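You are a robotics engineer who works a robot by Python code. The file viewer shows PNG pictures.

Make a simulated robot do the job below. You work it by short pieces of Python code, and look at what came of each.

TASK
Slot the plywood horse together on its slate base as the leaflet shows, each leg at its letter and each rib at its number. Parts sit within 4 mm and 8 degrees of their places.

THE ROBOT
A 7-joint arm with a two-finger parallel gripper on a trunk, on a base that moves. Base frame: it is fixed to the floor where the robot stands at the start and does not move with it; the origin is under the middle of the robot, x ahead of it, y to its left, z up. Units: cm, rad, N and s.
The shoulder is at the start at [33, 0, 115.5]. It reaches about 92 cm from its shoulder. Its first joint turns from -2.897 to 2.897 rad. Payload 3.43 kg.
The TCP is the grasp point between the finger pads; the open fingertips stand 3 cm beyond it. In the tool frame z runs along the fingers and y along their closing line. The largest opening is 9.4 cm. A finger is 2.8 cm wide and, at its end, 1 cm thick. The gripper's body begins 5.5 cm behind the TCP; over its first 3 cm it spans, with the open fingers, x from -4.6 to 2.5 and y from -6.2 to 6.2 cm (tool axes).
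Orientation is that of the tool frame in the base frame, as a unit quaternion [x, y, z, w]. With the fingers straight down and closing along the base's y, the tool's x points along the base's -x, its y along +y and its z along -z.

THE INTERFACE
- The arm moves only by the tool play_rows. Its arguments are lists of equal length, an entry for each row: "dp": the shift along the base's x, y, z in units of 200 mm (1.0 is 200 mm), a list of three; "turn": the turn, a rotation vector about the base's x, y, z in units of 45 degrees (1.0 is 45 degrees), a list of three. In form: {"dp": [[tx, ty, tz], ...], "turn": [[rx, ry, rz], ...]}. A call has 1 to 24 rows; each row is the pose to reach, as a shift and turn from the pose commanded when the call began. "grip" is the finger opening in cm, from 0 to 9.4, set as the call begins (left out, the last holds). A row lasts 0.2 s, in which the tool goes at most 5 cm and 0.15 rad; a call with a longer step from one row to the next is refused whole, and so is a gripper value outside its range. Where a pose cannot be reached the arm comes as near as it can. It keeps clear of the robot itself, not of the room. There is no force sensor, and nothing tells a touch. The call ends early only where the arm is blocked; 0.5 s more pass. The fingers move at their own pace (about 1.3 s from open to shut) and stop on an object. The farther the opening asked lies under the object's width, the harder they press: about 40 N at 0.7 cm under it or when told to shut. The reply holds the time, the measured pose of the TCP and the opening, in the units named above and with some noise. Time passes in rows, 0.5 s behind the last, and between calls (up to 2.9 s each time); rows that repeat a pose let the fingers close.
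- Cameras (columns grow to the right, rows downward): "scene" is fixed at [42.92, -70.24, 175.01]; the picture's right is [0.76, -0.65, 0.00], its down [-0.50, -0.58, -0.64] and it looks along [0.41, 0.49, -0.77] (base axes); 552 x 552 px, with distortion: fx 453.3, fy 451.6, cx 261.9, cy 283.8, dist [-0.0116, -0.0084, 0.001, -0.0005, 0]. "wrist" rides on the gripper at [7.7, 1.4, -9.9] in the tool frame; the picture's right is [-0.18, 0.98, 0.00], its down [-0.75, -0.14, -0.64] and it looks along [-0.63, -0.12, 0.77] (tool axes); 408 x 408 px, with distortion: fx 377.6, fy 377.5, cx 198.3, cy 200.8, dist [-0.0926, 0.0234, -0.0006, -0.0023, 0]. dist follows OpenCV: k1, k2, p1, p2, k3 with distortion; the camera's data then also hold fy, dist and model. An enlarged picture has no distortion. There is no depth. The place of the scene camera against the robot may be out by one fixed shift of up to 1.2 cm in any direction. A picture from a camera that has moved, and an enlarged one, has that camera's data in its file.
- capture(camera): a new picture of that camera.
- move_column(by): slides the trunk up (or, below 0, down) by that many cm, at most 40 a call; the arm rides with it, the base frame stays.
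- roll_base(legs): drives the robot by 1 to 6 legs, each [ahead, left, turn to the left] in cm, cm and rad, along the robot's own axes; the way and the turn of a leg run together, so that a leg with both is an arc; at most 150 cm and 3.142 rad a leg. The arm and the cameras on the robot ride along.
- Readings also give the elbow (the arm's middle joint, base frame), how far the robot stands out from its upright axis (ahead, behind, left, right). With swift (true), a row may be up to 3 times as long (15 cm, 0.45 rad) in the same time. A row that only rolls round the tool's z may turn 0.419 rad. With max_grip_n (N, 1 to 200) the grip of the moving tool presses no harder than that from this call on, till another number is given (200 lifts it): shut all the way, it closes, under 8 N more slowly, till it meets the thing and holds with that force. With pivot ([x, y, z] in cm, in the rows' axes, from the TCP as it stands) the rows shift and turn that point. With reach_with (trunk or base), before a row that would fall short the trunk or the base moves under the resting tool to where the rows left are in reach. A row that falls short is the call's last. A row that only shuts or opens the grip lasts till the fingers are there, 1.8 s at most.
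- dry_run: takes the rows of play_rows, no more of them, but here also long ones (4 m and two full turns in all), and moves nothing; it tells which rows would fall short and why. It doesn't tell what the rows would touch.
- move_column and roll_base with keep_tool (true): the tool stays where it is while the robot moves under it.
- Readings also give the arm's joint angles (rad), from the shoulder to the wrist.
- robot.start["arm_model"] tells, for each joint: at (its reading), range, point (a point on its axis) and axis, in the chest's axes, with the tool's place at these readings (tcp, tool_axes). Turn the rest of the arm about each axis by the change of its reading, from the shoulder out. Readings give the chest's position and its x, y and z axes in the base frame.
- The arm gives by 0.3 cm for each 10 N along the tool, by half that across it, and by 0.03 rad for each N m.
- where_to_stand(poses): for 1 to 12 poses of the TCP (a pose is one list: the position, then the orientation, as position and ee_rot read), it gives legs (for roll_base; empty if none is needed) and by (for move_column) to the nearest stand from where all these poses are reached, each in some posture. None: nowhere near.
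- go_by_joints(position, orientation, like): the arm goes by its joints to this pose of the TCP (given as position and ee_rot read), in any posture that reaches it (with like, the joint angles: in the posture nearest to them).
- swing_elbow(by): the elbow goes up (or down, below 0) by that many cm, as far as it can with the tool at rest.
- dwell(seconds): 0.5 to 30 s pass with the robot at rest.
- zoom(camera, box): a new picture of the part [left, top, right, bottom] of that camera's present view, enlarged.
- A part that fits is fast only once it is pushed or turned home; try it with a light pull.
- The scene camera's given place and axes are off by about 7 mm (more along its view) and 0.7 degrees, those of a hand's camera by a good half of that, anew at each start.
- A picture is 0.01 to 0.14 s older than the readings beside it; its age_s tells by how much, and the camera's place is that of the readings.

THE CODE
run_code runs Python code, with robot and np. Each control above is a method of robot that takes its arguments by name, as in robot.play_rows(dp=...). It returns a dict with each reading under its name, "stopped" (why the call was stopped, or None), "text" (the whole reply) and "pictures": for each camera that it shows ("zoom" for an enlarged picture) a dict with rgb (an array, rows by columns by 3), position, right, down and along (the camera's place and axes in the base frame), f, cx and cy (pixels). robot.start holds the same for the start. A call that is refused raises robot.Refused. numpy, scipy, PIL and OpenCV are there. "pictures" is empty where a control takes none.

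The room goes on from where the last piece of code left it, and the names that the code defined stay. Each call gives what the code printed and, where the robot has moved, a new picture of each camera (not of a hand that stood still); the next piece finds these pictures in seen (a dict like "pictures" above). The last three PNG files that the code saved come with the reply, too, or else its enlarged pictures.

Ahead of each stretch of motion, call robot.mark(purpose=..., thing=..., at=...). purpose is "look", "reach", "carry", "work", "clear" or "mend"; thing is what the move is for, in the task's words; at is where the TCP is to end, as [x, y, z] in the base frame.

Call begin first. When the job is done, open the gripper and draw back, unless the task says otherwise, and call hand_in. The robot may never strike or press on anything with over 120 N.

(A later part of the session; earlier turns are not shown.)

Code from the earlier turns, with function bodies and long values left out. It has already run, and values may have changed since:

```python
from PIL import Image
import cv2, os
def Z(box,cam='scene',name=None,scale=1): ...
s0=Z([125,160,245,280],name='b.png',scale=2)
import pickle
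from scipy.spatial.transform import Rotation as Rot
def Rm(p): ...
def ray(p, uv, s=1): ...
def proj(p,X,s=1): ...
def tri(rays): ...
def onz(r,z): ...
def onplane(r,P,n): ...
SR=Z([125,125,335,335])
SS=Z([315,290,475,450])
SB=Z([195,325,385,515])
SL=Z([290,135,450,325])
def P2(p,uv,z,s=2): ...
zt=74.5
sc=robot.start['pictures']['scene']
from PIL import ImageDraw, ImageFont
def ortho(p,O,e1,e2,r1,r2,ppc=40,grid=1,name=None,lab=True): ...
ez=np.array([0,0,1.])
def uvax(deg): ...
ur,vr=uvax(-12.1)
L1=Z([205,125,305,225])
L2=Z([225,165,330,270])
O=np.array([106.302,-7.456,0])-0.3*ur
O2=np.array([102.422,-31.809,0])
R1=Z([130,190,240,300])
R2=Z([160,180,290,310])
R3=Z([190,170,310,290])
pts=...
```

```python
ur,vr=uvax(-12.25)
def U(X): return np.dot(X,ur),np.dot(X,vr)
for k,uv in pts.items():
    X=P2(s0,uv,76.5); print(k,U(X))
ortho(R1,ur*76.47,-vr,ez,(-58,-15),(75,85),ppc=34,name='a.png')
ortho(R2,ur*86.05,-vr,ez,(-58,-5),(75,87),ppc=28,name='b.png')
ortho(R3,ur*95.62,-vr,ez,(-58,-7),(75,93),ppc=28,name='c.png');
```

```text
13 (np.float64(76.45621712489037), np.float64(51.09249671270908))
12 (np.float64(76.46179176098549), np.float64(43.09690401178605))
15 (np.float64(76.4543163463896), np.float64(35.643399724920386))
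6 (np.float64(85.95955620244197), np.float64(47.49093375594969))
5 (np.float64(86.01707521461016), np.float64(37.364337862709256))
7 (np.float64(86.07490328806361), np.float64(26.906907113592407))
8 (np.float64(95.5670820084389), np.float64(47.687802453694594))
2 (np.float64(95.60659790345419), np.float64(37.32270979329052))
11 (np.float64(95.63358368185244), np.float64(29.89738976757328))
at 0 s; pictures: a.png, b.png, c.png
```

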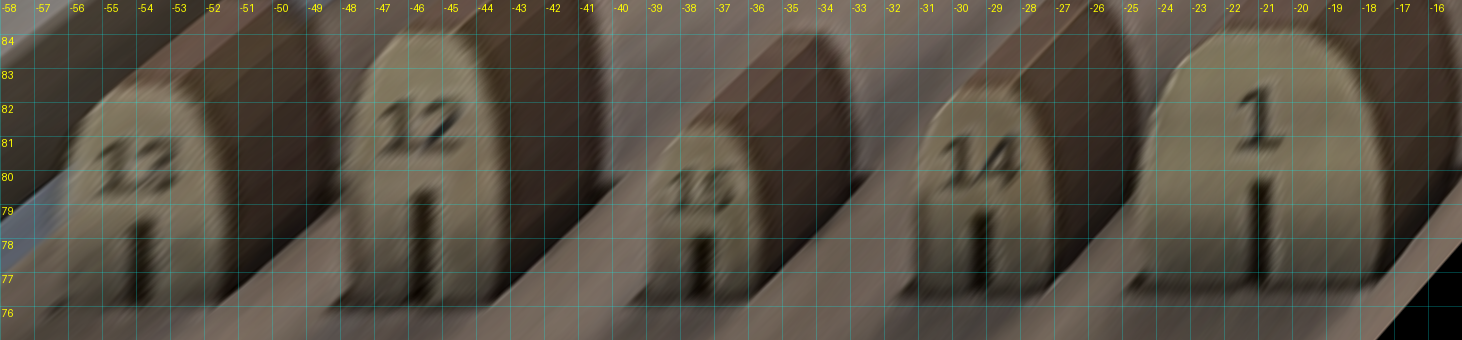

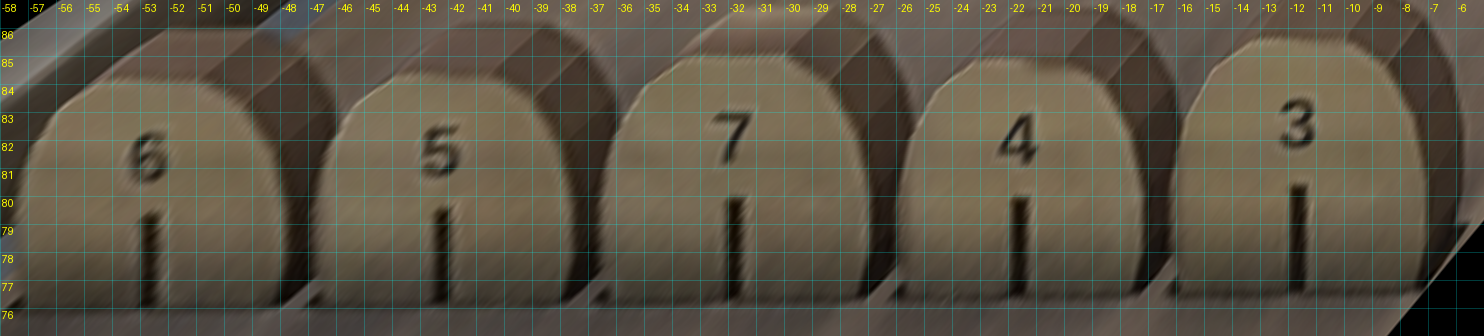

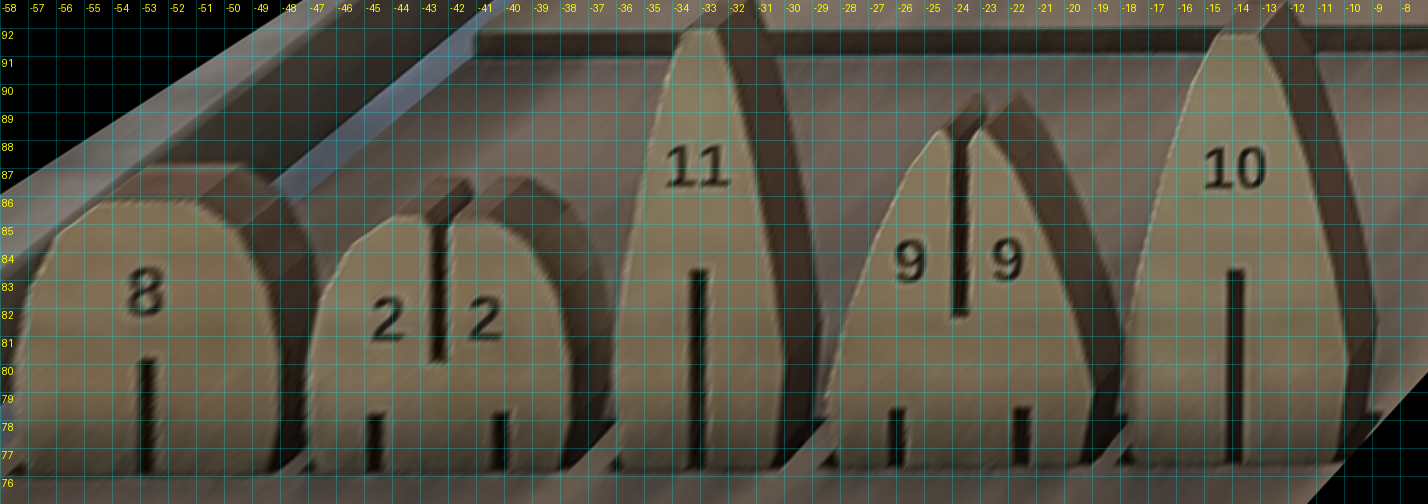

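```python
G0=Z([0,95,92,187],name='a.png',scale=2)
B0=Z([0,400,152,552],name='b.png',scale=1.5)
for i in range(4):
    r=robot.capture(camera='wrist'); p=r['pictures']['wrist']; print(r.keys(), p['position'],p['along'],p['right'])
print(r['text'])
for z in (10,20,30,40): print(z,P2(sc,(93,520),z,1),P2(sc,(50,452),z,1),P2(sc,(106,546),z,1))
```

```text
dict_keys(['stopped', 'text', 'taken', 'pictures']) [ 46.55  38.04 124.48] [ 0.63  -0.118 -0.768] [ 0.183  0.983 -0.001]
dict_keys(['stopped', 'text', 'taken', 'pictures']) [ 46.55  38.04 124.48] [ 0.63  -0.118 -0.768] [ 0.183  0.983 -0.001]
dict_keys(['stopped', 'text', 'taken', 'pictures']) [ 46.55  38.04 124.48] [ 0.63  -0.118 -0.768] [ 0.183  0.983 -0.001]
dict_keys(['stopped', 'text', 'taken', 'pictures']) [ 46.55  38.04 124.48] [ 0.63  -0.118 -0.768] [ 0.183  0.983 -0.001]
taken
10 [23.204 -7.285 10.   ] [21.895 23.371 10.   ] [ 22.779 -16.941  10.   ]
20 [ 24.399 -11.1    20.   ] [23.169 17.698 20.   ] [ 23.999 -20.171  20.   ]
30 [ 25.594 -14.916  30.   ] [24.443 12.025 30.   ] [ 25.22  -23.401  30.   ]
40 [ 26.789 -18.731  40.   ] [25.717  6.352 40.   ] [ 26.441 -26.632  40.   ]
at 0 s; pictures: a.png, b.png
```

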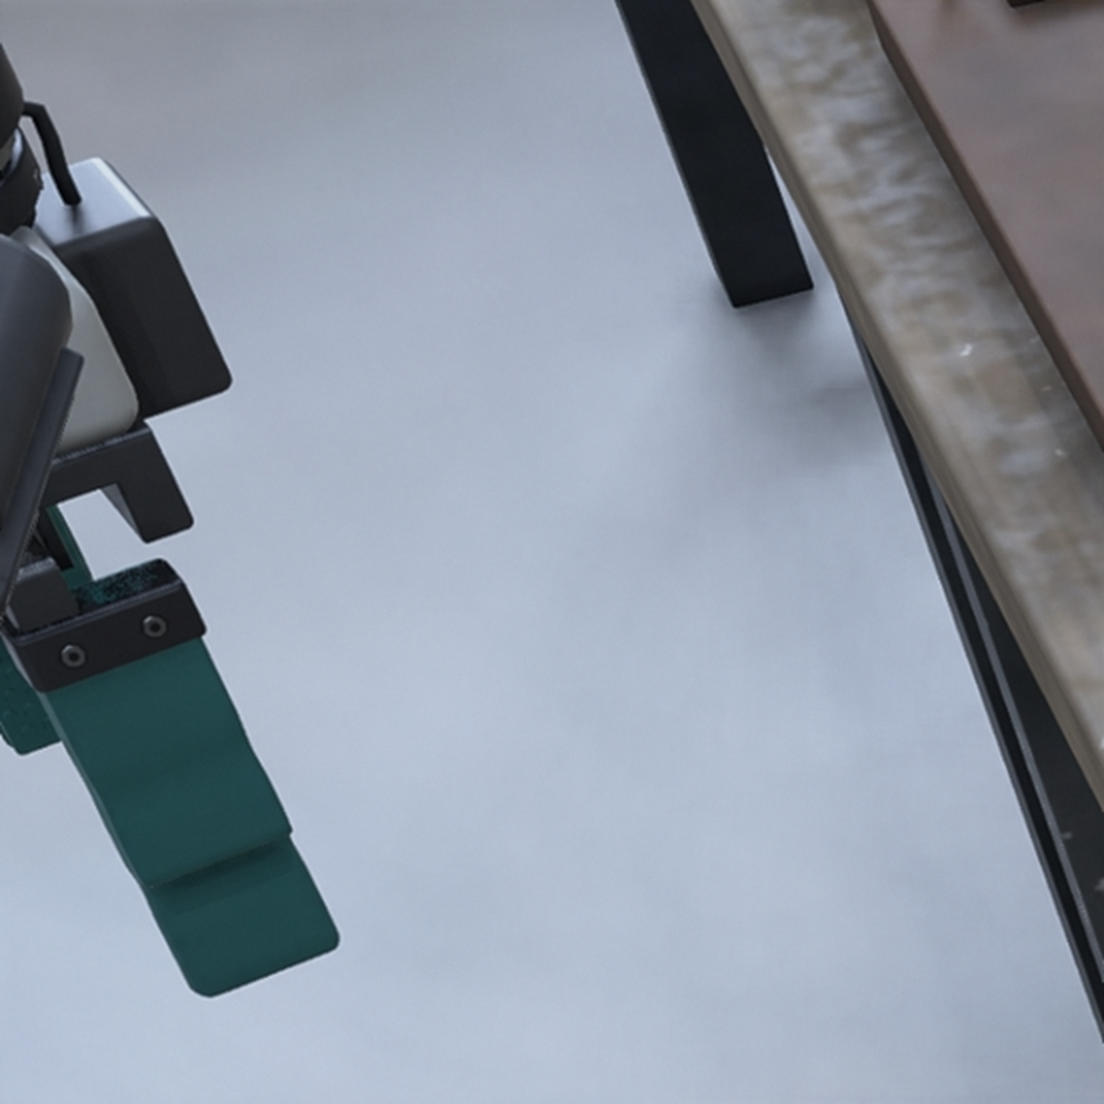

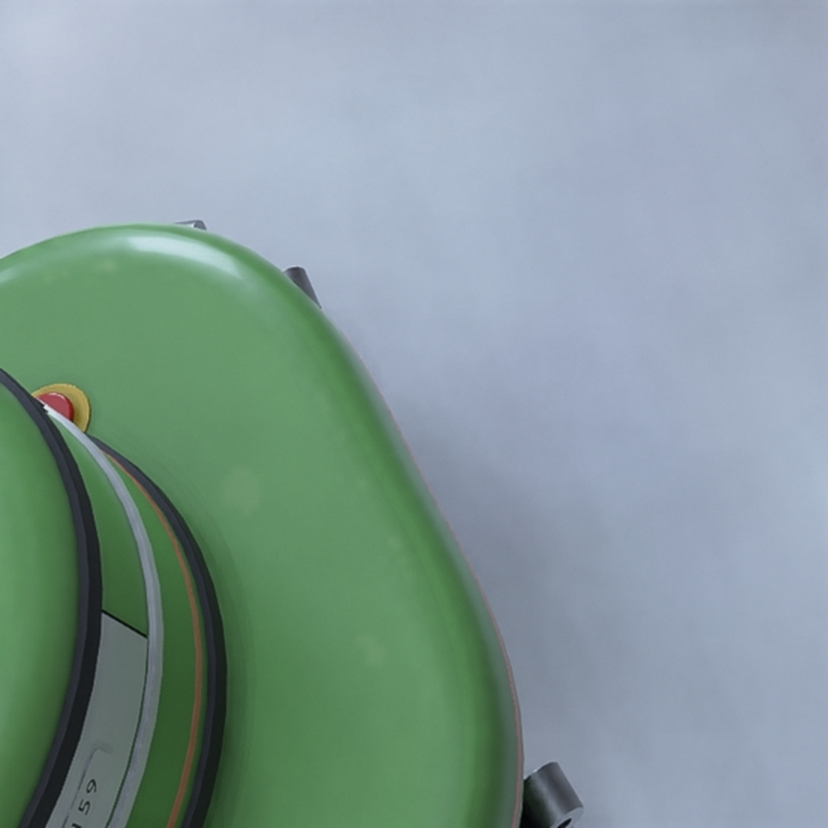

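```python
st=robot.start
T0=np.array(st['position']); Rt0=Rot.from_quat(st['ee_rot']).as_matrix()
wl=Z([0,120,150,320],cam='wrist'); wr=Z([290,80,408,280],cam='wrist')
def toolplane(p,T,R,x,r1,r2,name=None,ppc=100):
    return ortho(p,T+R[:,0]*x,R[:,1],-R[:,2],r1,r2,ppc=ppc,grid=0.5,name=name)
a=toolplane(wl,T0,Rt0,1.4,(-8,-3),(-4,5)); b=toolplane(wr,T0,Rt0,1.4,(3,8),(-4,5))
Image.fromarray(np.hstack([a,b])).save('a.png')
AM=st['arm_model']
q0=np.array(AM['at']); PT=np.array(AM['point']); AX=np.array(AM['axis']); AX/=np.linalg.norm(AX,axis=1)[:,None]; RG=np.array(AM['range'])
TA=np.array(AM['tool_axes']).T
def fk(q):
    R=np.eye(3);t=np.zeros(3);pts=[]
    for i in range(7):
        pts.append(R@PT[i]+t)
        Ri=Rot.from_rotvec(AX[i]*(q[i]-q0[i])).as_matrix()
        t=R@(PT[i]-Ri@PT[i])+t; R=R@Ri
    return R@np.array(AM['tcp'])+t,R@TA,np.array(pts)
p_,R_,pp=fk(np.zeros(7)); print(p_,R_,pp,sep='\n')
```

```text
[ -0.019  -6.445 -90.469]
[[-1. -0. -0.]
 [-0.  1.  0.]
 [ 0.  0. -1.]]
[[ -0.01   -0.02   10.03 ]
 [ -0.011  -0.016   0.03 ]
 [ -0.013  -0.007 -11.101]
 [  3.738  -0.007 -37.069]
 [ -0.016  -0.002 -47.594]
 [ -0.018  -6.45  -69.969]
 [ -0.019  -6.452 -76.969]]
at 0 s; pictures: a.png
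```

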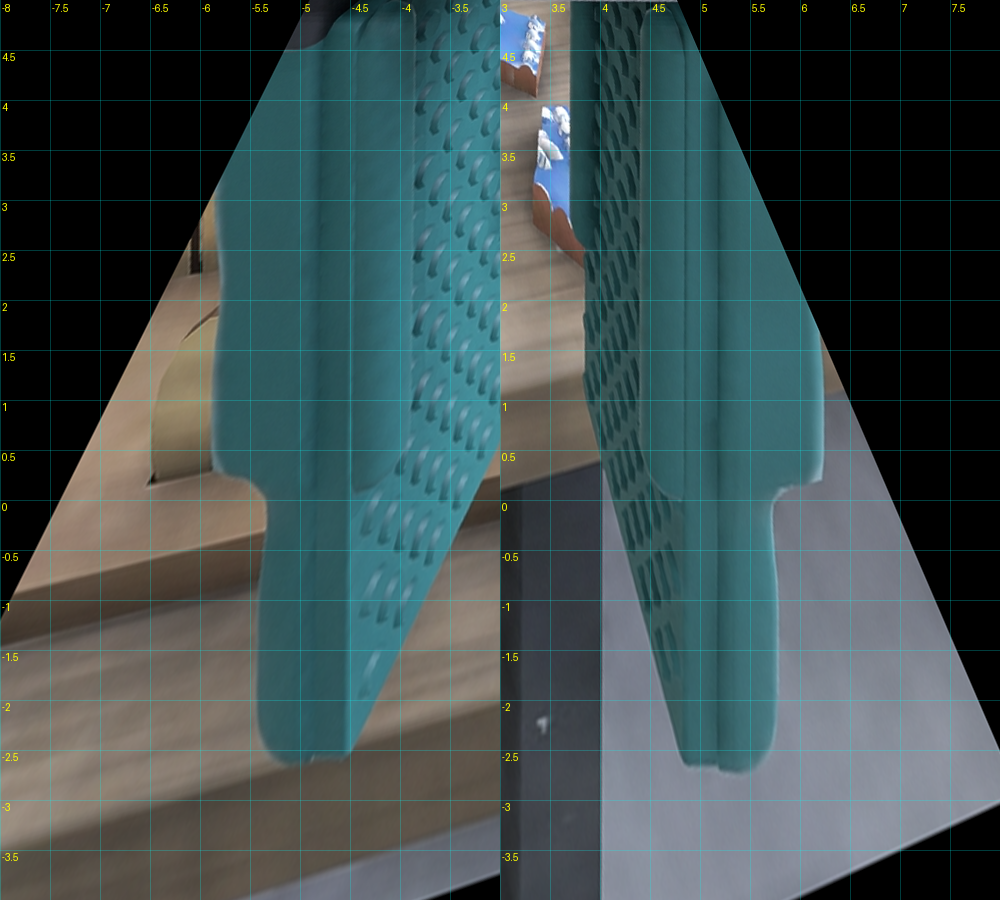

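```python
def Rdown(xdir_deg):
    t=np.radians(xdir_deg); x=np.array([np.cos(t),np.sin(t),0]); z=np.array([0,0,-1.]); return np.c_[x,np.cross(z,x),z]
def W(u,v,z): return ur*u+vr*v+ez*z
AX_=AX.copy()
def rotm(a,t):
    K=np.array([[0,-a[2],a[1]],[a[2],0,-a[0]],[-a[1],a[0],0]]); return np.eye(3)+np.sin(t)*K+(1-np.cos(t))*K@K
def fkj(q):
    R=np.eye(3);t=np.zeros(3);P=[];A=[]
    for i in range(7):
        P.append(R@PT[i]+t);A.append(R@AX[i]); Ri=rotm(AX[i],q[i]-q0[i]); t=R@(PT[i]-Ri@PT[i])+t; R=R@Ri
    p=R@np.array(AM['tcp'])+t; P=np.array(P);A=np.array(A)
    J=np.vstack([np.cross(A,p-P).T/30,A.T]); return p,R@TA,J,P
def ik(q,p,R,it=60):
    q=q.copy(); mid=RG.mean(1); half=(RG[:,1]-RG[:,0])/2
    for _ in range(it):
        pc,Rc,J,P=fkj(q); e=np.r_[(p-pc)/30,Rot.from_matrix(R@Rc.T).as_rotvec()]
        Ji=J.T@np.linalg.inv(J@J.T+1e-4*np.eye(6)); g=-((q-mid)/half)**7*0.08
        dq=Ji@e+(np.eye(7)-Ji@J)@g; dq*=min(1,0.3/np.abs(dq).max()); q=np.clip(q+dq,RG[:,0],RG[:,1])
    pc,Rc,J,P=fkj(q); return q,np.linalg.norm(p-pc),P
yp=77.75 # tool x along +v
keys=[('legC',W(105.5,18,101),yp),('legC up',W(105.5,18,112),yp),('slotC',W(84.4,-12.6,101),yp-3.5),('legD',W(105.4,49,101),yp),('legDup',W(105.4,49,116),yp),('slotB',W(79,-31,101),yp-3.5),('rib2',W(96,42.5,86),yp),('car2',W(82,-12.6,105),yp+86.5),('spine',W(106.8,-24.5,85),yp),('spineup',W(82,-24.5,118),yp),('rib1',W(76.8,21,85),yp),('rib1up',W(76.8,21,112),yp),('rib8',W(96,53,86),yp),('r11',W(81,-36,133),yp+86.5),('rib13',W(76.8,54,83),yp),('r15',W(80,-47,124),yp+86.5),('r15d',W(80,-47,111),yp+86.5)]
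for (su,sv,sz) in [(58,8,125),(60,6,128),(60,6,135)]:
    S=W(su,sv,sz); Rc=Rot.from_euler('z',-12.25,degrees=True).as_matrix(); q=q0.copy(); print('stand',su,sv,sz)
    last=S+Rc@np.array(AM['tcp']); ly=180-12.25
    for n,p,y in keys:
        for t in np.linspace(0,1,8)[1:]:
            q,e,P=ik(q,Rc.T@(last+(p-last)*t-S),Rc.T@Rdown(ly+(y-ly)*t),it=12)
        last=p;ly=y
        print('%-8s'%n,np.round(q,2),'err %.2f'%e,'elbow uvz',np.round(P[3]+[su,sv,sz]))
```

```text
stand 58 8 125
legC     [-1.05  1.58  1.68  1.63 -1.58 -1.46  0.99] err 0.00 elbow uvz [ 80.  38. 125.]
legC up  [-1.06  1.75  1.56  1.62 -1.75 -1.58  1.01] err 0.00 elbow uvz [ 79.  38. 132.]
slotC    [-0.39  1.62  1.71  2.17 -1.53 -1.43 -0.14] err 0.00 elbow uvz [ 94.  19. 126.]
legD     [-1.25  1.56  1.68  0.95 -1.63 -1.48  1.87] err 0.00 elbow uvz [ 73.  42. 124.]
legDup   [-1.23  1.77  1.59  0.89 -1.74 -1.68  1.9 ] err 0.00 elbow uvz [ 74.  41. 132.]
slotB    [ 0.17  1.61  1.7   1.8  -1.58 -1.43 -0.33] err 0.00 elbow uvz [ 94.  -2. 126.]
rib2     [-1.46  1.44  1.93  1.39 -1.5  -1.2   1.61] err 0.00 elbow uvz [ 65.  44. 119.]
car2     [-0.38  1.6   1.58  2.23 -1.59 -1.55 -1.79] err 0.00 elbow uvz [ 94.  18. 126.]
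spine    [ 0.    1.31  1.74  1.02 -1.44 -1.29  0.51] err 0.00 elbow uvz [ 94.   4. 115.]
spineup  [-0.05  1.83  1.41  1.87 -1.87 -1.64 -0.28] err 0.00 elbow uvz [ 94.   6. 135.]
rib1     [-1.59  1.52  2.23  2.31 -1.05 -1.14  0.72] err 0.00 elbow uvz [ 60.  45. 121.]
rib1up   [-1.81  1.78  1.39  2.48 -1.84 -1.51  0.89] err 0.00 elbow uvz [ 53.  44. 134.]
rib8     [-1.45  1.33  1.74  1.02 -1.45 -1.31  1.97] err 0.00 elbow uvz [ 66.  43. 116.]
r11      [ 0.31  2.06  1.41  1.28 -2.02 -1.84 -1.63] err 0.00 elbow uvz [ 88.  -5. 143.]
rib13    [-1.95  1.34  1.89  1.41 -1.38 -1.23  2.04] err 0.00 elbow uvz [ 48.  43. 115.]
r15      [ 0.61  1.91  1.56  0.99 -1.85 -1.76 -1.56] err 0.00 elbow uvz [ 85. -15. 137.]
r15d     [ 0.56  1.72  1.62  1.14 -1.73 -1.59 -1.64] err 0.00 elbow uvz [ 87. -15. 130.]
stand 60 6 128
legC     [-1.12  1.54  1.72  1.68 -1.52 -1.43  1.01] err 0.00 elbow uvz [ 79.  38. 126.]
legC up  [-1.13  1.71  1.59  1.69 -1.71 -1.54  1.02] err 0.00 elbow uvz [ 79.  38. 133.]
slotC    [-0.43  1.56  1.77  2.24 -1.43 -1.43 -0.19] err 0.00 elbow uvz [ 95.  18. 127.]
legD     [-1.29  1.53  1.71  0.95 -1.62 -1.43  1.92] err 0.00 elbow uvz [ 74.  41. 126.]
legDup   [-1.29  1.72  1.59  0.93 -1.71 -1.64  1.93] err 0.00 elbow uvz [ 74.  40. 134.]
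slotB    [ 0.15  1.54  1.73  1.88 -1.49 -1.43 -0.41] err 0.00 elbow uvz [ 96.  -3. 126.]
rib2     [-1.5   1.41  1.98  1.34 -1.5  -1.14  1.68] err 0.00 elbow uvz [ 66.  42. 121.]
car2     [-0.42  1.49  1.61  2.32 -1.49 -1.6  -1.84] err 0.00 elbow uvz [ 95.  18. 125.]
spine    [-0.06  1.27  1.78  1.11 -1.38 -1.26  0.46] err 0.00 elbow uvz [ 95.   5. 116.]
spineup  [-0.08  1.79  1.44  2.   -1.83 -1.6  -0.36] err 0.00 elbow uvz [ 96.   5. 137.]
rib1     [-1.64  1.52  2.33  2.26 -0.99 -1.05  0.77] err 0.00 elbow uvz [ 60.  43. 124.]
rib1up   [-1.92  1.77  1.49  2.51 -1.75 -1.46  0.99] err 0.00 elbow uvz [ 51.  41. 136.]
rib8     [-1.47  1.28  1.74  0.94 -1.43 -1.27  2.06] err 0.00 elbow uvz [ 67.  41. 117.]
r11      [ 0.25  2.03  1.39  1.46 -2.02 -1.78 -1.73] err 0.00 elbow uvz [ 91.  -6. 145.]
rib13    [-1.95  1.31  1.94  1.3  -1.4  -1.16  2.14] err 0.00 elbow uvz [ 50.  40. 117.]
r15      [ 0.54  1.85  1.52  1.18 -1.82 -1.72 -1.69] err 0.00 elbow uvz [ 88. -16. 139.]
r15d     [ 0.52  1.68  1.63  1.29 -1.7  -1.54 -1.74] err 0.00 elbow uvz [ 90. -16. 132.]
stand 60 6 135
legC     [-1.11  1.43  1.79  1.63 -1.41 -1.36  1.02] err 0.00 elbow uvz [ 80.  37. 129.]
legC up  [-1.13  1.59  1.66  1.69 -1.58 -1.48  1.  ] err 0.00 elbow uvz [ 79.  38. 135.]
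slotC    [-0.45  1.37  1.87  2.19 -1.24 -1.45 -0.15] err 0.00 elbow uvz [ 94.  19. 127.]
legD     [-1.26  1.43  1.76  0.87 -1.58 -1.34  1.95] err 0.00 elbow uvz [ 75.  40. 129.]
legDup   [-1.3   1.62  1.61  0.97 -1.63 -1.56  1.91] err 0.00 elbow uvz [ 73.  41. 137.]
slotB    [ 0.13  1.33  1.73  1.83 -1.29 -1.48 -0.36] err 0.00 elbow uvz [ 95.  -2. 126.]
rib2     [-1.45  1.29  2.03  1.19 -1.46 -1.05  1.74] err 0.00 elbow uvz [ 68.  41. 123.]
car2     [-0.48  1.21  1.68  2.29 -1.23 -1.73 -1.74] err 0.00 elbow uvz [ 92.  19. 121.]
spine    [-0.01  1.14  1.75  0.94 -1.31 -1.18  0.55] err 0.00 elbow uvz [ 93.   3. 119.]
spineup  [-0.07  1.66  1.54  2.03 -1.67 -1.56 -0.39] err 0.00 elbow uvz [ 97.   5. 139.]
rib1     [-1.55  1.43  2.46  2.1  -0.88 -0.94  0.72] err 0.00 elbow uvz [ 63.  42. 127.]
rib1up   [-1.88  1.7   1.73  2.51 -1.52 -1.38  0.94] err 0.00 elbow uvz [ 52.  42. 139.]
rib8     [-1.4   1.16  1.73  0.75 -1.39 -1.17  2.16] err 0.00 elbow uvz [ 69.  39. 120.]
r11      [ 0.23  1.91  1.43  1.58 -1.92 -1.7  -1.8 ] err 0.00 elbow uvz [ 93.  -6. 148.]
rib13    [-1.86  1.27  2.1   1.13 -1.49 -0.98  2.2 ] err 0.00 elbow uvz [ 53.  40. 122.]
r15      [ 0.53  1.69  1.47  1.25 -1.65 -1.7  -1.73] err 0.00 elbow uvz [ 90. -16. 140.]
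r15d     [ 0.52  1.57  1.67  1.28 -1.59 -1.48 -1.74] err 0.00 elbow uvz [ 90. -16. 135.]
at 0 s; pictures: none, as the robot has not moved
```

```python
import time
def mosaic(cam,box,tile=None,step=None,n=1):
    size=552 if cam=='scene' else 408
    tile=tile or size//6; step=step or tile-8
    l,t,r,b=[int(x) for x in box]
    l=max(0,l);t=max(0,t);r=min(size,r);b=min(size,b)
    def starts(a,c):
        if c-a<=tile: return [int(min(max(0,(a+c-tile)//2),size-tile))]
        k=int(np.ceil((c-a-tile)/step))+1; return [int(round(x)) for x in np.linspace(a,c-tile,k)]
    tiles=[Z([x,y,x+tile,y+tile],cam) for y in starts(t,b) for x in starts(l,r) for _ in range(n)]
    f=float(np.median([p['f'] for p in tiles]))
    x0=min(-p['cx']/p['f'] for p in tiles);x1=max((size-1-p['cx'])/p['f'] for p in tiles)
    y0=min(-p['cy']/p['f'] for p in tiles);y1=max((size-1-p['cy'])/p['f'] for p in tiles)
    Wd=int((x1-x0)*f)+1;H=int((y1-y0)*f)+1;cx=-x0*f;cy=-y0*f
    acc=np.zeros((H,Wd,3),np.float32);wt=np.zeros((H,Wd),np.float32)
    rr=np.minimum(np.arange(size)+1,size-np.arange(size)).clip(0,30).astype(np.float32); w=np.outer(rr,rr)
    for p in tiles:
        s=f/p['f'];M=np.array([[s,0,cx-s*p['cx']],[0,s,cy-s*p['cy']]])
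        ww=cv2.warpAffine(w,M,(Wd,H),flags=cv2.INTER_LINEAR)
        acc+=cv2.warpAffine(p['rgb'].astype(np.float32),M,(Wd,H),flags=cv2.INTER_CUBIC,borderMode=cv2.BORDER_REPLICATE)*ww[...,None];wt+=ww
    out={k:tiles[0][k] for k in ('position','right','down','along')}
    out.update(rgb=(acc/np.maximum(wt,1e-6)[...,None]).clip(0,255).astype(np.uint8),f=f,cx=cx,cy=cy,cam=cam)
    return out
def show(p,name,maxs=1100):
    im=Image.fromarray(p['rgb'].astype(np.uint8)); s=min(1,maxs/max(im.size))
    if s<1: im=im.resize((int(im.width*s),int(im.height*s)),Image.LANCZOS)
    im.save(name); return s
t=time.time()
M0=mosaic('scene',[115,120,480,525],n=2)
print(time.time()-t,M0['rgb'].shape,M0['f'],M0['cx'],M0['cy'])
W0=mosaic('wrist',[0,0,408,330],tile=136)
W0['T']=T0; W0['R']=Rt0
pickle.dump((M0,W0,G0),open('start.pkl','wb'))
show(M0,'a.png'); show(W0,'b.png',900)
```

```text
78.29040336608887 (2438, 2190, 3) 2699.3 879.9901017024923 986.3718108531762
at 0 s; pictures: a.png, b.png
```

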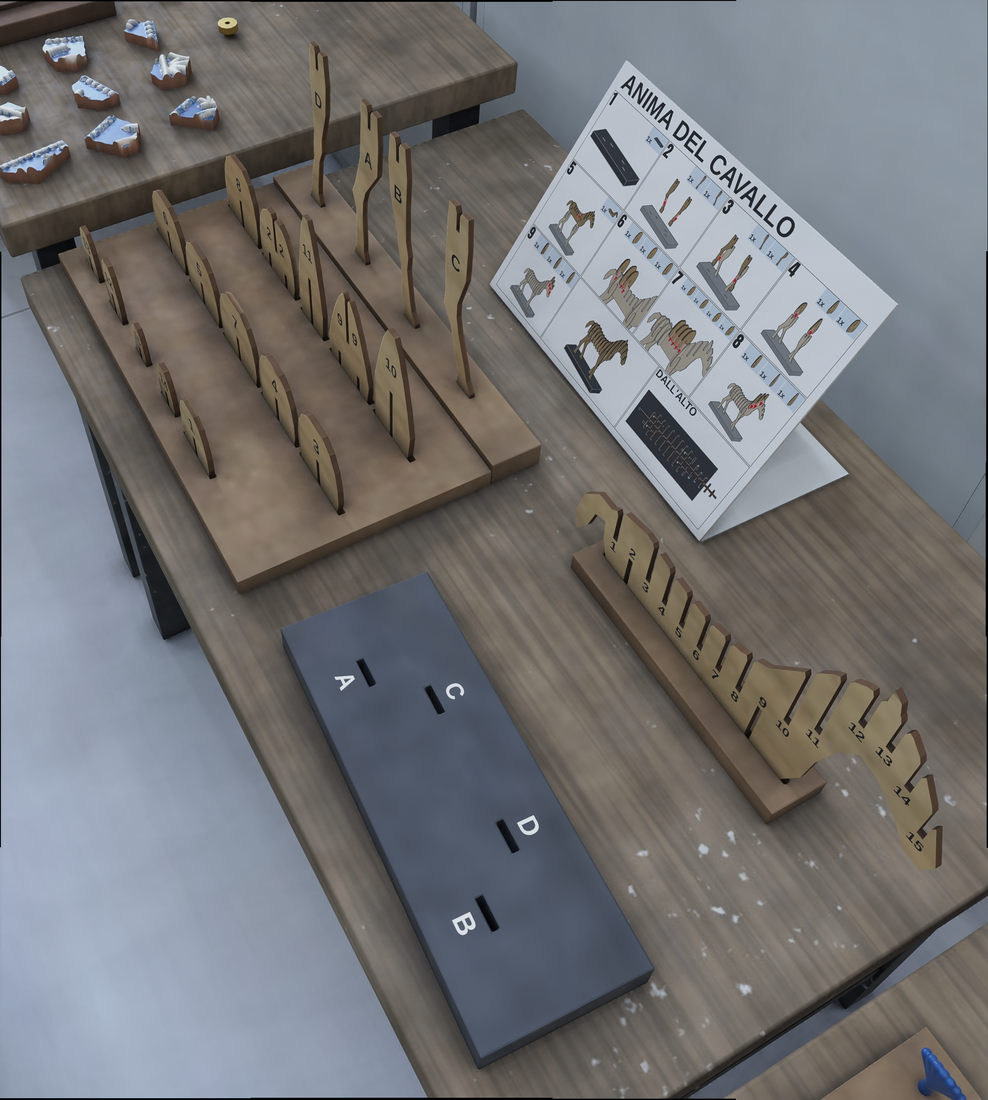

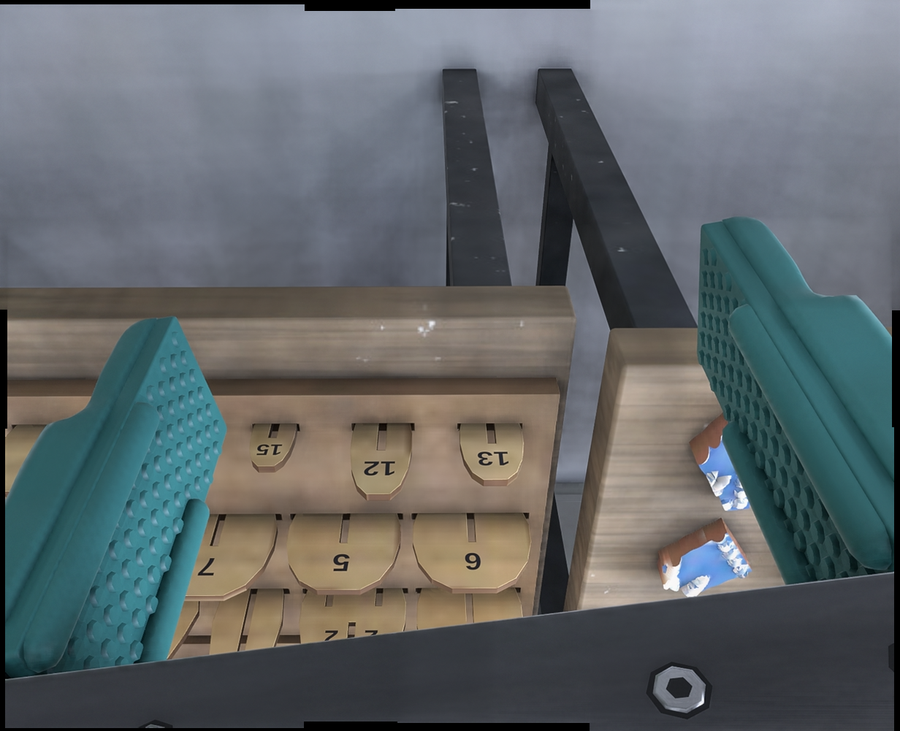

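```python
s_=1100/2438
src=np.float32([[626,61],[897,303],[703,541],[490,285]])/s_
dst=np.float32([[0,0],[1680,0],[1680,1188],[0,1188]])
Hm=cv2.getPerspectiveTransform(src,dst)
Image.fromarray(cv2.warpPerspective(M0['rgb'],Hm,(1680,1188),flags=cv2.INTER_CUBIC)).save('a.png')
ub,vb=uvax(-15.7)
ortho(M0,ez*76.9,-vb,ub,(-2,42),(73,93),ppc=36,name='b.png');
```

```text
at 0 s; pictures: a.png, b.png
```

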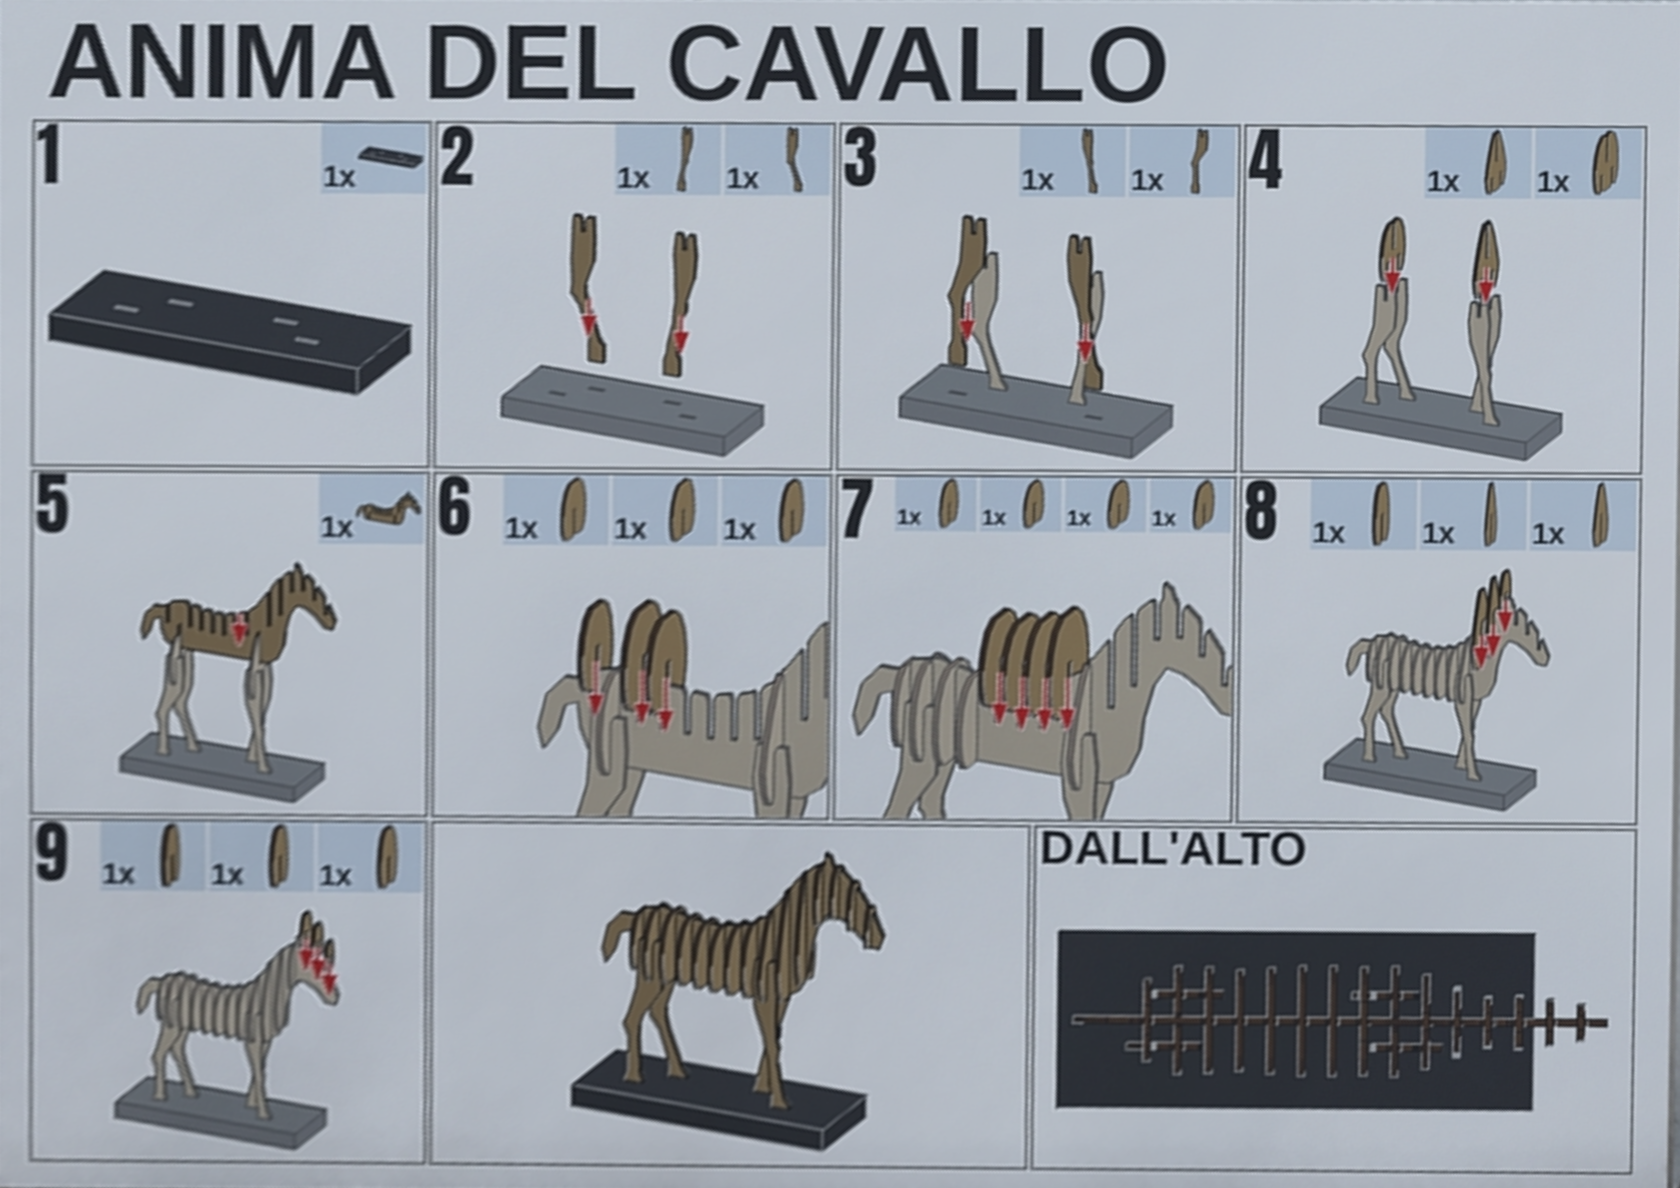

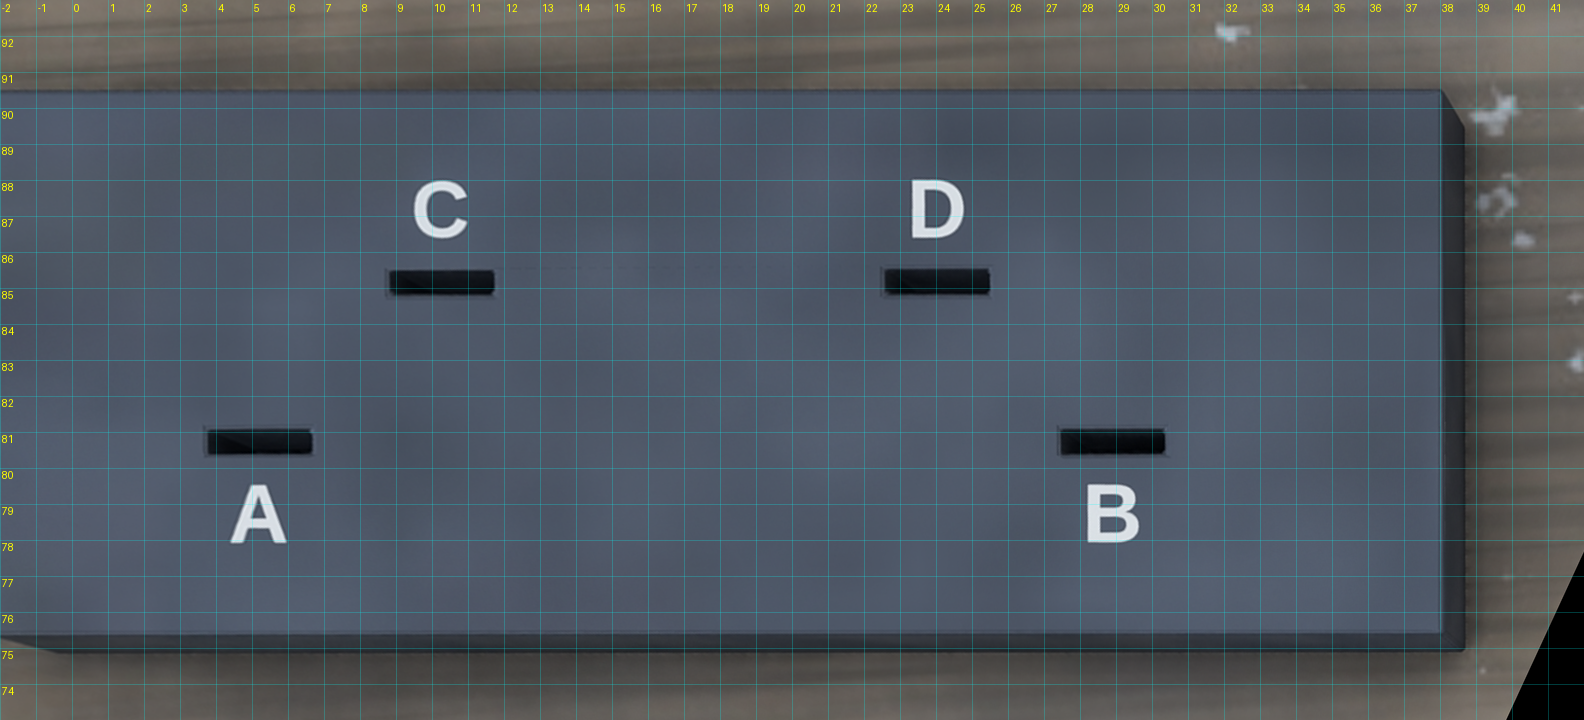

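```python
LOG=[]
def rd(r):
    global cur
    cur=r; LOG.append({k:v for k,v in r.items() if k!='pictures'})
    return r
def brief(r):
    print('t',r['time'],'pos',r['position'],'rot',r['ee_rot'],'w',r['width'],'stop',r['stopped'])
robot.mark(purpose='reach',thing='leg C',at=[79.4,31,114.5])
r=rd(robot.roll_base(legs=[[25,-5.5,0]])); print(r['text'])
W1=mosaic('wrist',[0,0,408,330],tile=136); W1['T']=np.array(r['position']); W1['R']=Rot.from_quat(r['ee_rot']).as_matrix()
show(W1,'b.png',1100); print({k:v for k,v in W1.items() if k!='rgb'})
```

```text
time: 2.6
position: [79.66, 30.99, 114.47]
ee_rot: [0.002, 1.0, 0.0, 0.0]
width: 9.39
joint angles: [-1.888, 1.66, 1.11, 1.717, -1.74, -2.011, 0.113]
elbow: [50.0, 30.43, 120.46]
trunk travel left (down, up): [-35.0, 26.0]
robot x, y, heading: [25.39, -5.41, -0.007]
stands out: [58.9, 45.0, 47.2, 32.0]
chest position: [58.09, -5.61, 115.52]
chest axes: [[1.0, -0.0048, -0.0002], [0.0048, 1.0, -0.0002], [0.0002, 0.0002, 1.0]]
{'position': array([ 71.9 ,  32.45, 124.51]), 'right': array([0.187, 0.982, 0.   ]), 'down': array([ 0.753, -0.144,  0.641]), 'along': array([ 0.63 , -0.12 , -0.767]), 'f': 1084.0500000000002, 'cx': 594.8706521739132, 'cy': 609.9795971223023, 'cam': 'wrist', 'T': array([ 79.66,  30.99, 114.47]), 'R': array([[-1.   ,  0.004,  0.   ],
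       [ 0.004,  1.   ,  0.   ],
       [ 0.   ,  0.   , -1.   ]])}
at 3 s; pictures: scene, wrist, b.png
```

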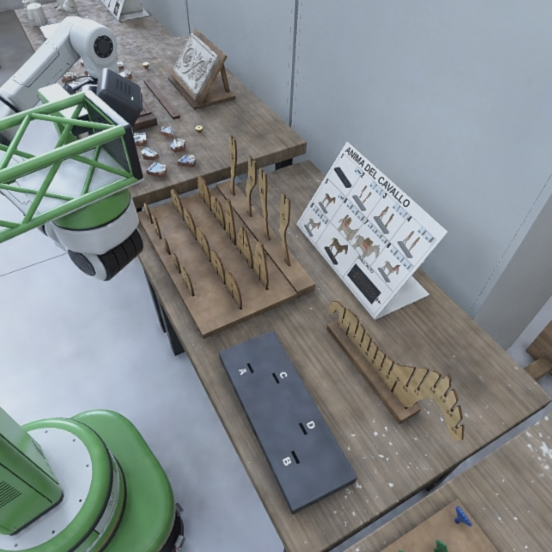

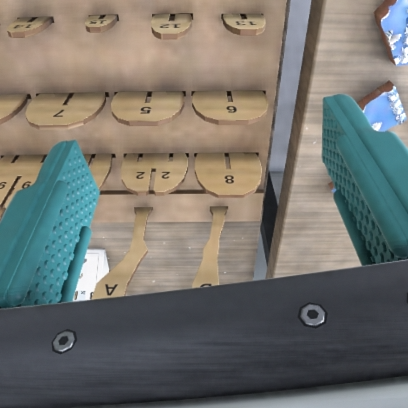

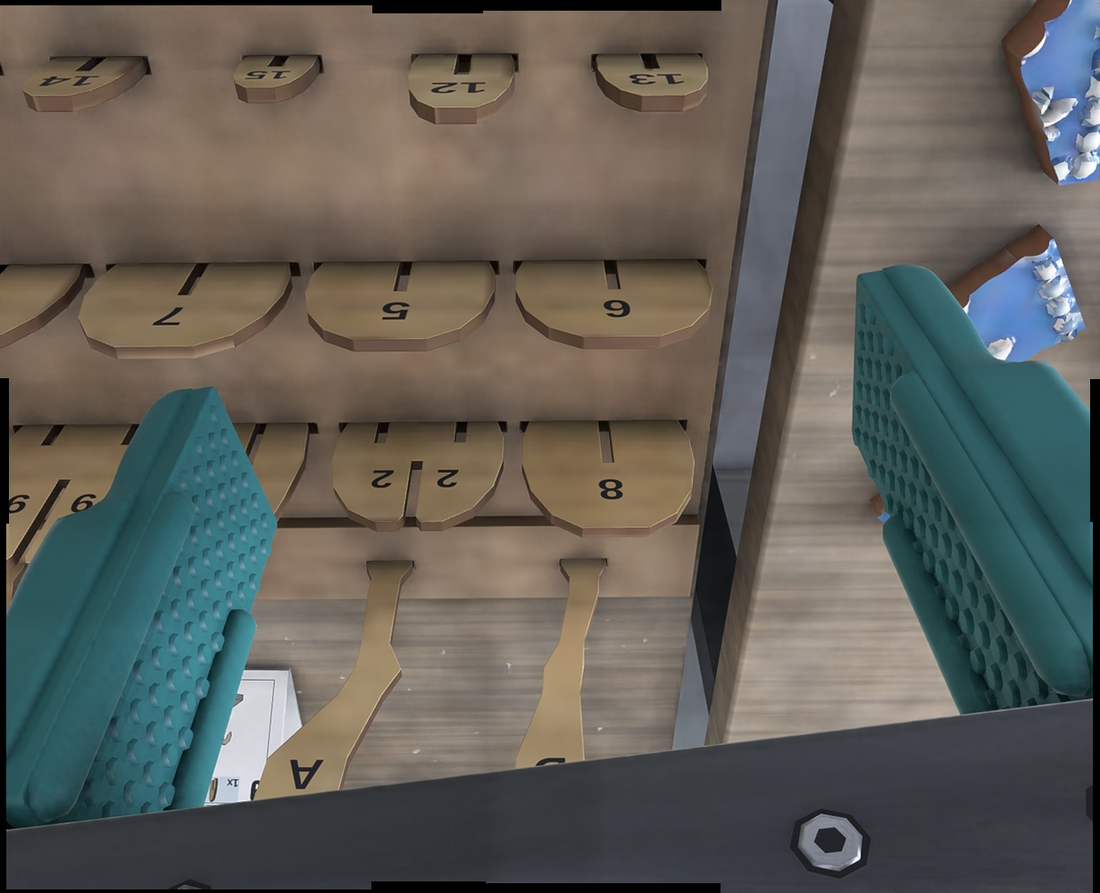

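```python
def wshot(box=(0,0,408,330),tile=136,n=1):
    p=mosaic('wrist',box,tile=tile,n=n); p['T']=np.array(cur['position']); p['R']=Rot.from_quat(cur['ee_rot']).as_matrix(); p['w']=cur['width']; return p
robot.mark(purpose='reach',thing='leg C',at=[79.7,31,127.5])
r=rd(robot.move_column(by=13)); print(r['text'])
W2=wshot(); show(W2,'b.png',1100); print({k:v for k,v in W2.items() if k!='rgb'})
```

```text
time: 4.9
position: [79.58, 30.93, 127.41]
ee_rot: [0.002, 1.0, 0.0, 0.0]
width: 9.39
joint angles: [-1.89, 1.658, 1.114, 1.719, -1.738, -2.005, 0.113]
elbow: [49.9, 30.57, 133.67]
trunk travel left (down, up): [-48.0, 13.0]
robot x, y, heading: [25.34, -5.4, -0.007]
stands out: [58.9, 45.0, 47.3, 32.0]
chest position: [58.11, -5.56, 128.55]
chest axes: [[1.0, -0.0047, -0.0001], [0.0047, 1.0, -0.0001], [0.0001, 0.0001, 1.0]]
{'position': array([ 71.82,  32.34, 137.37]), 'right': array([0.19 , 0.982, 0.001]), 'down': array([ 0.752, -0.147,  0.642]), 'along': array([ 0.63 , -0.121, -0.767]), 'f': 1084.0500000000002, 'cx': 594.8706521739132, 'cy': 609.9795971223023, 'cam': 'wrist', 'T': array([ 79.58,  30.93, 127.41]), 'R': array([[-1.   ,  0.004,  0.   ],
       [ 0.004,  1.   ,  0.   ],
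       [ 0.   ,  0.   , -1.   ]]), 'w': 9.39}
at 5 s; pictures: scene, wrist, b.png
```

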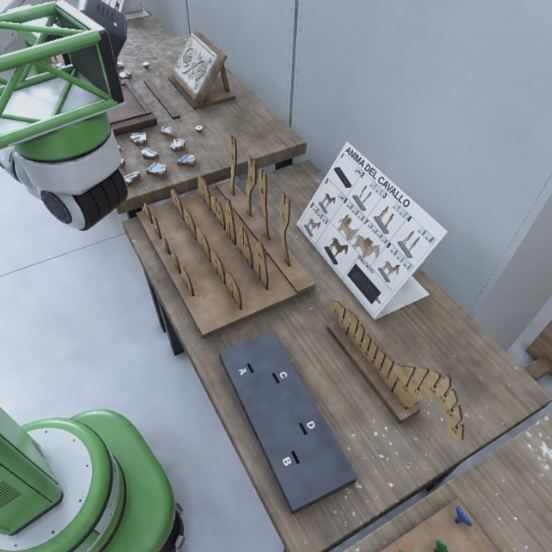

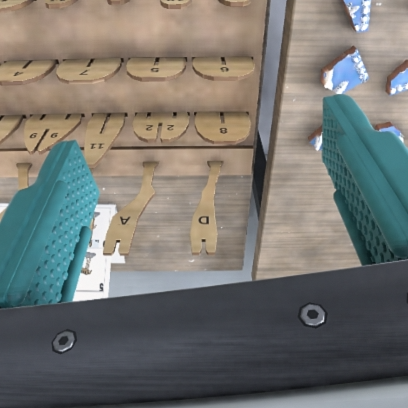

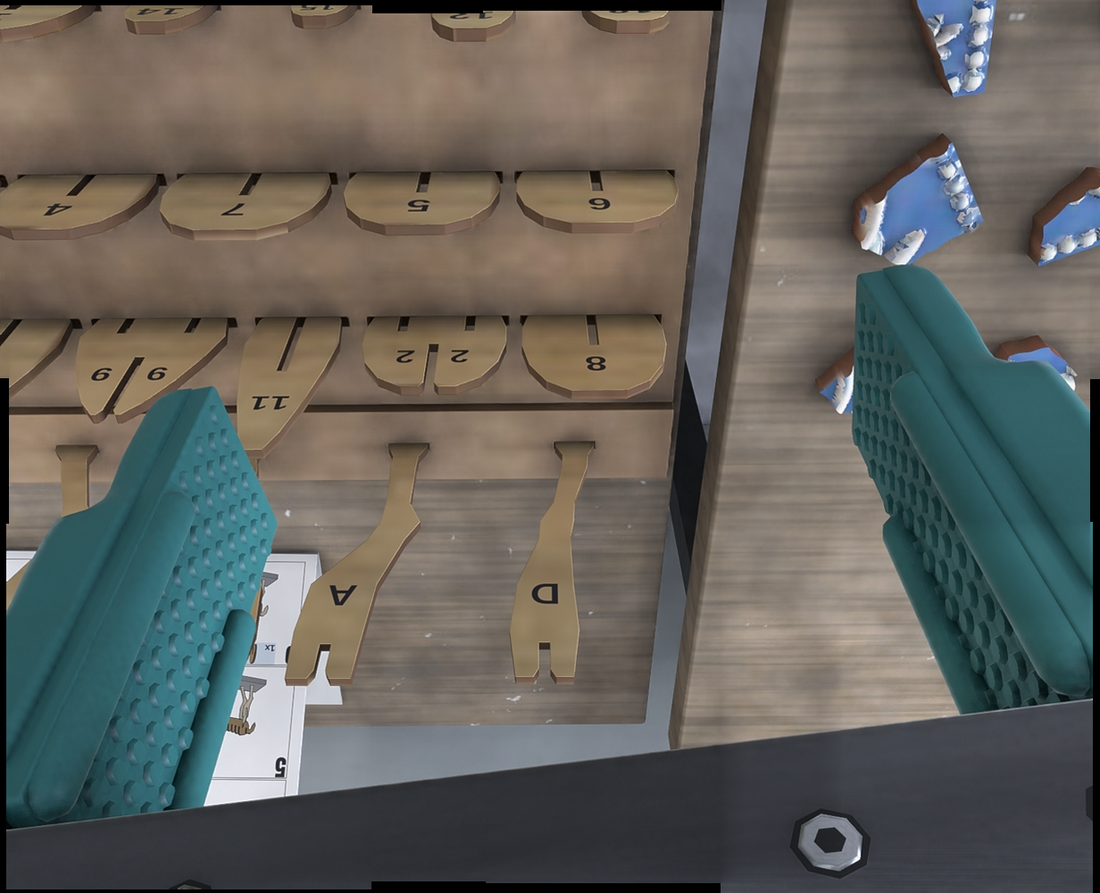

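```python
def pose(r=None):
    r=r or cur; return np.array(r['position'],float),Rot.from_quat(r['ee_rot']).as_matrix()
def yawof(R): return np.degrees(np.arctan2(R[1,0],R[0,0]))
def mkrows(P0,R0,way,R1=None,vmax=4.6,wmax=0.135,rad=5.0,rot_span=(0,1),nmin=3,acc=1.6):
    """flowing path through waypoints (corners rounded); returns dp, turn rows"""
    pts=[np.array(P0,float)]+[np.array(w,float) for w in way]
    path=[pts[0]]
    for i in range(1,len(pts)-1):
        a,b,c=pts[i-1],pts[i],pts[i+1]; la=np.linalg.norm(b-a); lc=np.linalg.norm(c-b)
        ri=rad[i-1] if np.ndim(rad) else rad
        ra=min(ri,la*(0.5 if i>1 else 0.999)); rc=min(ri,lc*(0.5 if i<len(pts)-2 else 0.999))
        p0=b+(a-b)/la*ra; p2=b+(c-b)/lc*rc
        for t in np.linspace(0,1,20): path.append((1-t)**2*p0+2*t*(1-t)*b+t*t*p2)
    path.append(pts[-1]); path=np.array(path)
    s=np.r_[0,np.cumsum(np.linalg.norm(np.diff(path,axis=0),axis=1))]; L=max(s[-1],1e-6)
    rv=np.zeros(3) if R1 is None else Rot.from_matrix(R1@R0.T).as_rotvec()
    def prof(n,k):
        v=np.minimum(np.minimum(np.arange(n)+0.6,n-np.arange(n)-0.4),k); return np.cumsum(v)/v.sum()
    for n in range(nmin,200):
        f=prof(n,max(1,min(vmax/acc,n/2.))); g=np.clip((f-rot_span[0])/(rot_span[1]-rot_span[0]),0,1)
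        dl=np.diff(np.r_[0,f])*L
        if dl.max()<=vmax and dl[0]<=acc and np.diff(np.r_[0,g]).max()*np.linalg.norm(rv)<=wmax: break
    P=np.array([np.interp(f*L,s,path[:,k]) for k in range(3)]).T-pts[0]
    return P,g[:,None]*rv
def play(P,Tn,grip=None,dry=False,**kw):
    base=np.zeros(3);Rb=Rot.identity();n=len(P);k=int(np.ceil(n/24));cuts=np.linspace(0,n,k+1).round().astype(int)
    if dry:
        idx=np.unique(np.linspace(0,n-1,min(n,24)).round().astype(int))
        return robot.dry_run(dp=(P[idx]/20).tolist(),turn=(Tn[idx]/(np.pi/4)).tolist())
    for a,b in zip(cuts[:-1],cuts[1:]):
        dp=(P[a:b]-base)/20; tn=(Rot.from_rotvec(Tn[a:b])*Rb.inv()).as_rotvec()/(np.pi/4)
        args=dict(dp=dp.tolist(),turn=tn.tolist(),**kw)
        if grip is not None and a==0: args['grip']=grip
        r=rd(robot.play_rows(**args)); base=P[b-1];Rb=Rot.from_rotvec(Tn[b-1])
        if r['stopped']: print('STOPPED',r['text']); break
    return r
def go(way,R1=None,grip=None,dry=False,kw={},**k):
    P0,R0=pose(); P,Tn=mkrows(P0,R0,way,R1,**k)
    r=play(P,Tn,grip,dry,**kw)
    if dry: print(len(P),'rows',r['text'])
    else: brief(r)
    return r
tgt=np.array([95,11,121.])
go([tgt],Rdown(126),dry=True)
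robot.mark(purpose='reach',thing='leg C',at=tgt.tolist())
r=go([tgt],Rdown(126)); print(r['text']); print(r.keys())
W3=wshot(); show(W3,'b.png',1100); print({k:v for k,v in W3.items() if k!='rgb'})
```

```text
10 rows would fall short: row 6, 7, 8, 9, 10 (row 6: the arm would meet the robot's body; short by 3.0 cm and 0.105 rad; another posture of the arm reaches the last pose; with reach_with the robot looks for a place from which the rows are in reach)
t 7.3 pos [88.6, 19.35, 123.69] rot [0.278, 0.96, -0.002, -0.004] w 9.39 stop None
time: 7.3
position: [88.6, 19.35, 123.69]
ee_rot: [0.278, 0.96, -0.002, -0.004]
width: 9.39
joint angles: [-1.719, 1.998, 1.477, 1.887, -2.007, -1.529, 0.38]
elbow: [56.89, 27.91, 144.33]
out of reach, approached as far as the arm can: row 6 (row 6: the arm would meet the robot's body; short by 1.2 cm and 0.035 rad)
joints allow a turn about the tool's z of: [0.0, -0.524]
trunk travel left (down, up): [-48.0, 13.0]
robot x, y, heading: [25.31, -5.2, -0.007]
stands out: [68.5, 45.0, 41.3, 32.0]
chest position: [58.15, -5.52, 128.4]
chest axes: [[1.0, -0.0045, -0.0001], [0.0045, 1.0, -0.0002], [0.0001, 0.0002, 1.0]]
dict_keys(['stopped', 'text', 'time', 'position', 'ee_rot', 'width', 'joint angles', 'elbow', 'out of reach, approached as far as the arm can', "joints allow a turn about the tool's z of", 'trunk travel left (down, up)', 'robot x, y, heading', 'stands out', 'chest position', 'chest axes', 'pictures'])
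{'position': array([ 83.04,  24.67, 133.65]), 'right': array([ 0.68 ,  0.733, -0.002]), 'down': array([ 0.565, -0.522,  0.639]), 'along': array([ 0.467, -0.436, -0.769]), 'f': 1084.0500000000002, 'cx': 594.8706521739132, 'cy': 609.9795971223023, 'cam': 'wrist', 'T': array([ 88.6 ,  19.35, 123.69]), 'R': array([[-0.845,  0.534, -0.009],
       [ 0.534,  0.845, -0.002],
       [ 0.007, -0.006, -1.   ]]), 'w': 9.39}
at 7 s; pictures: scene, wrist, b.png
```

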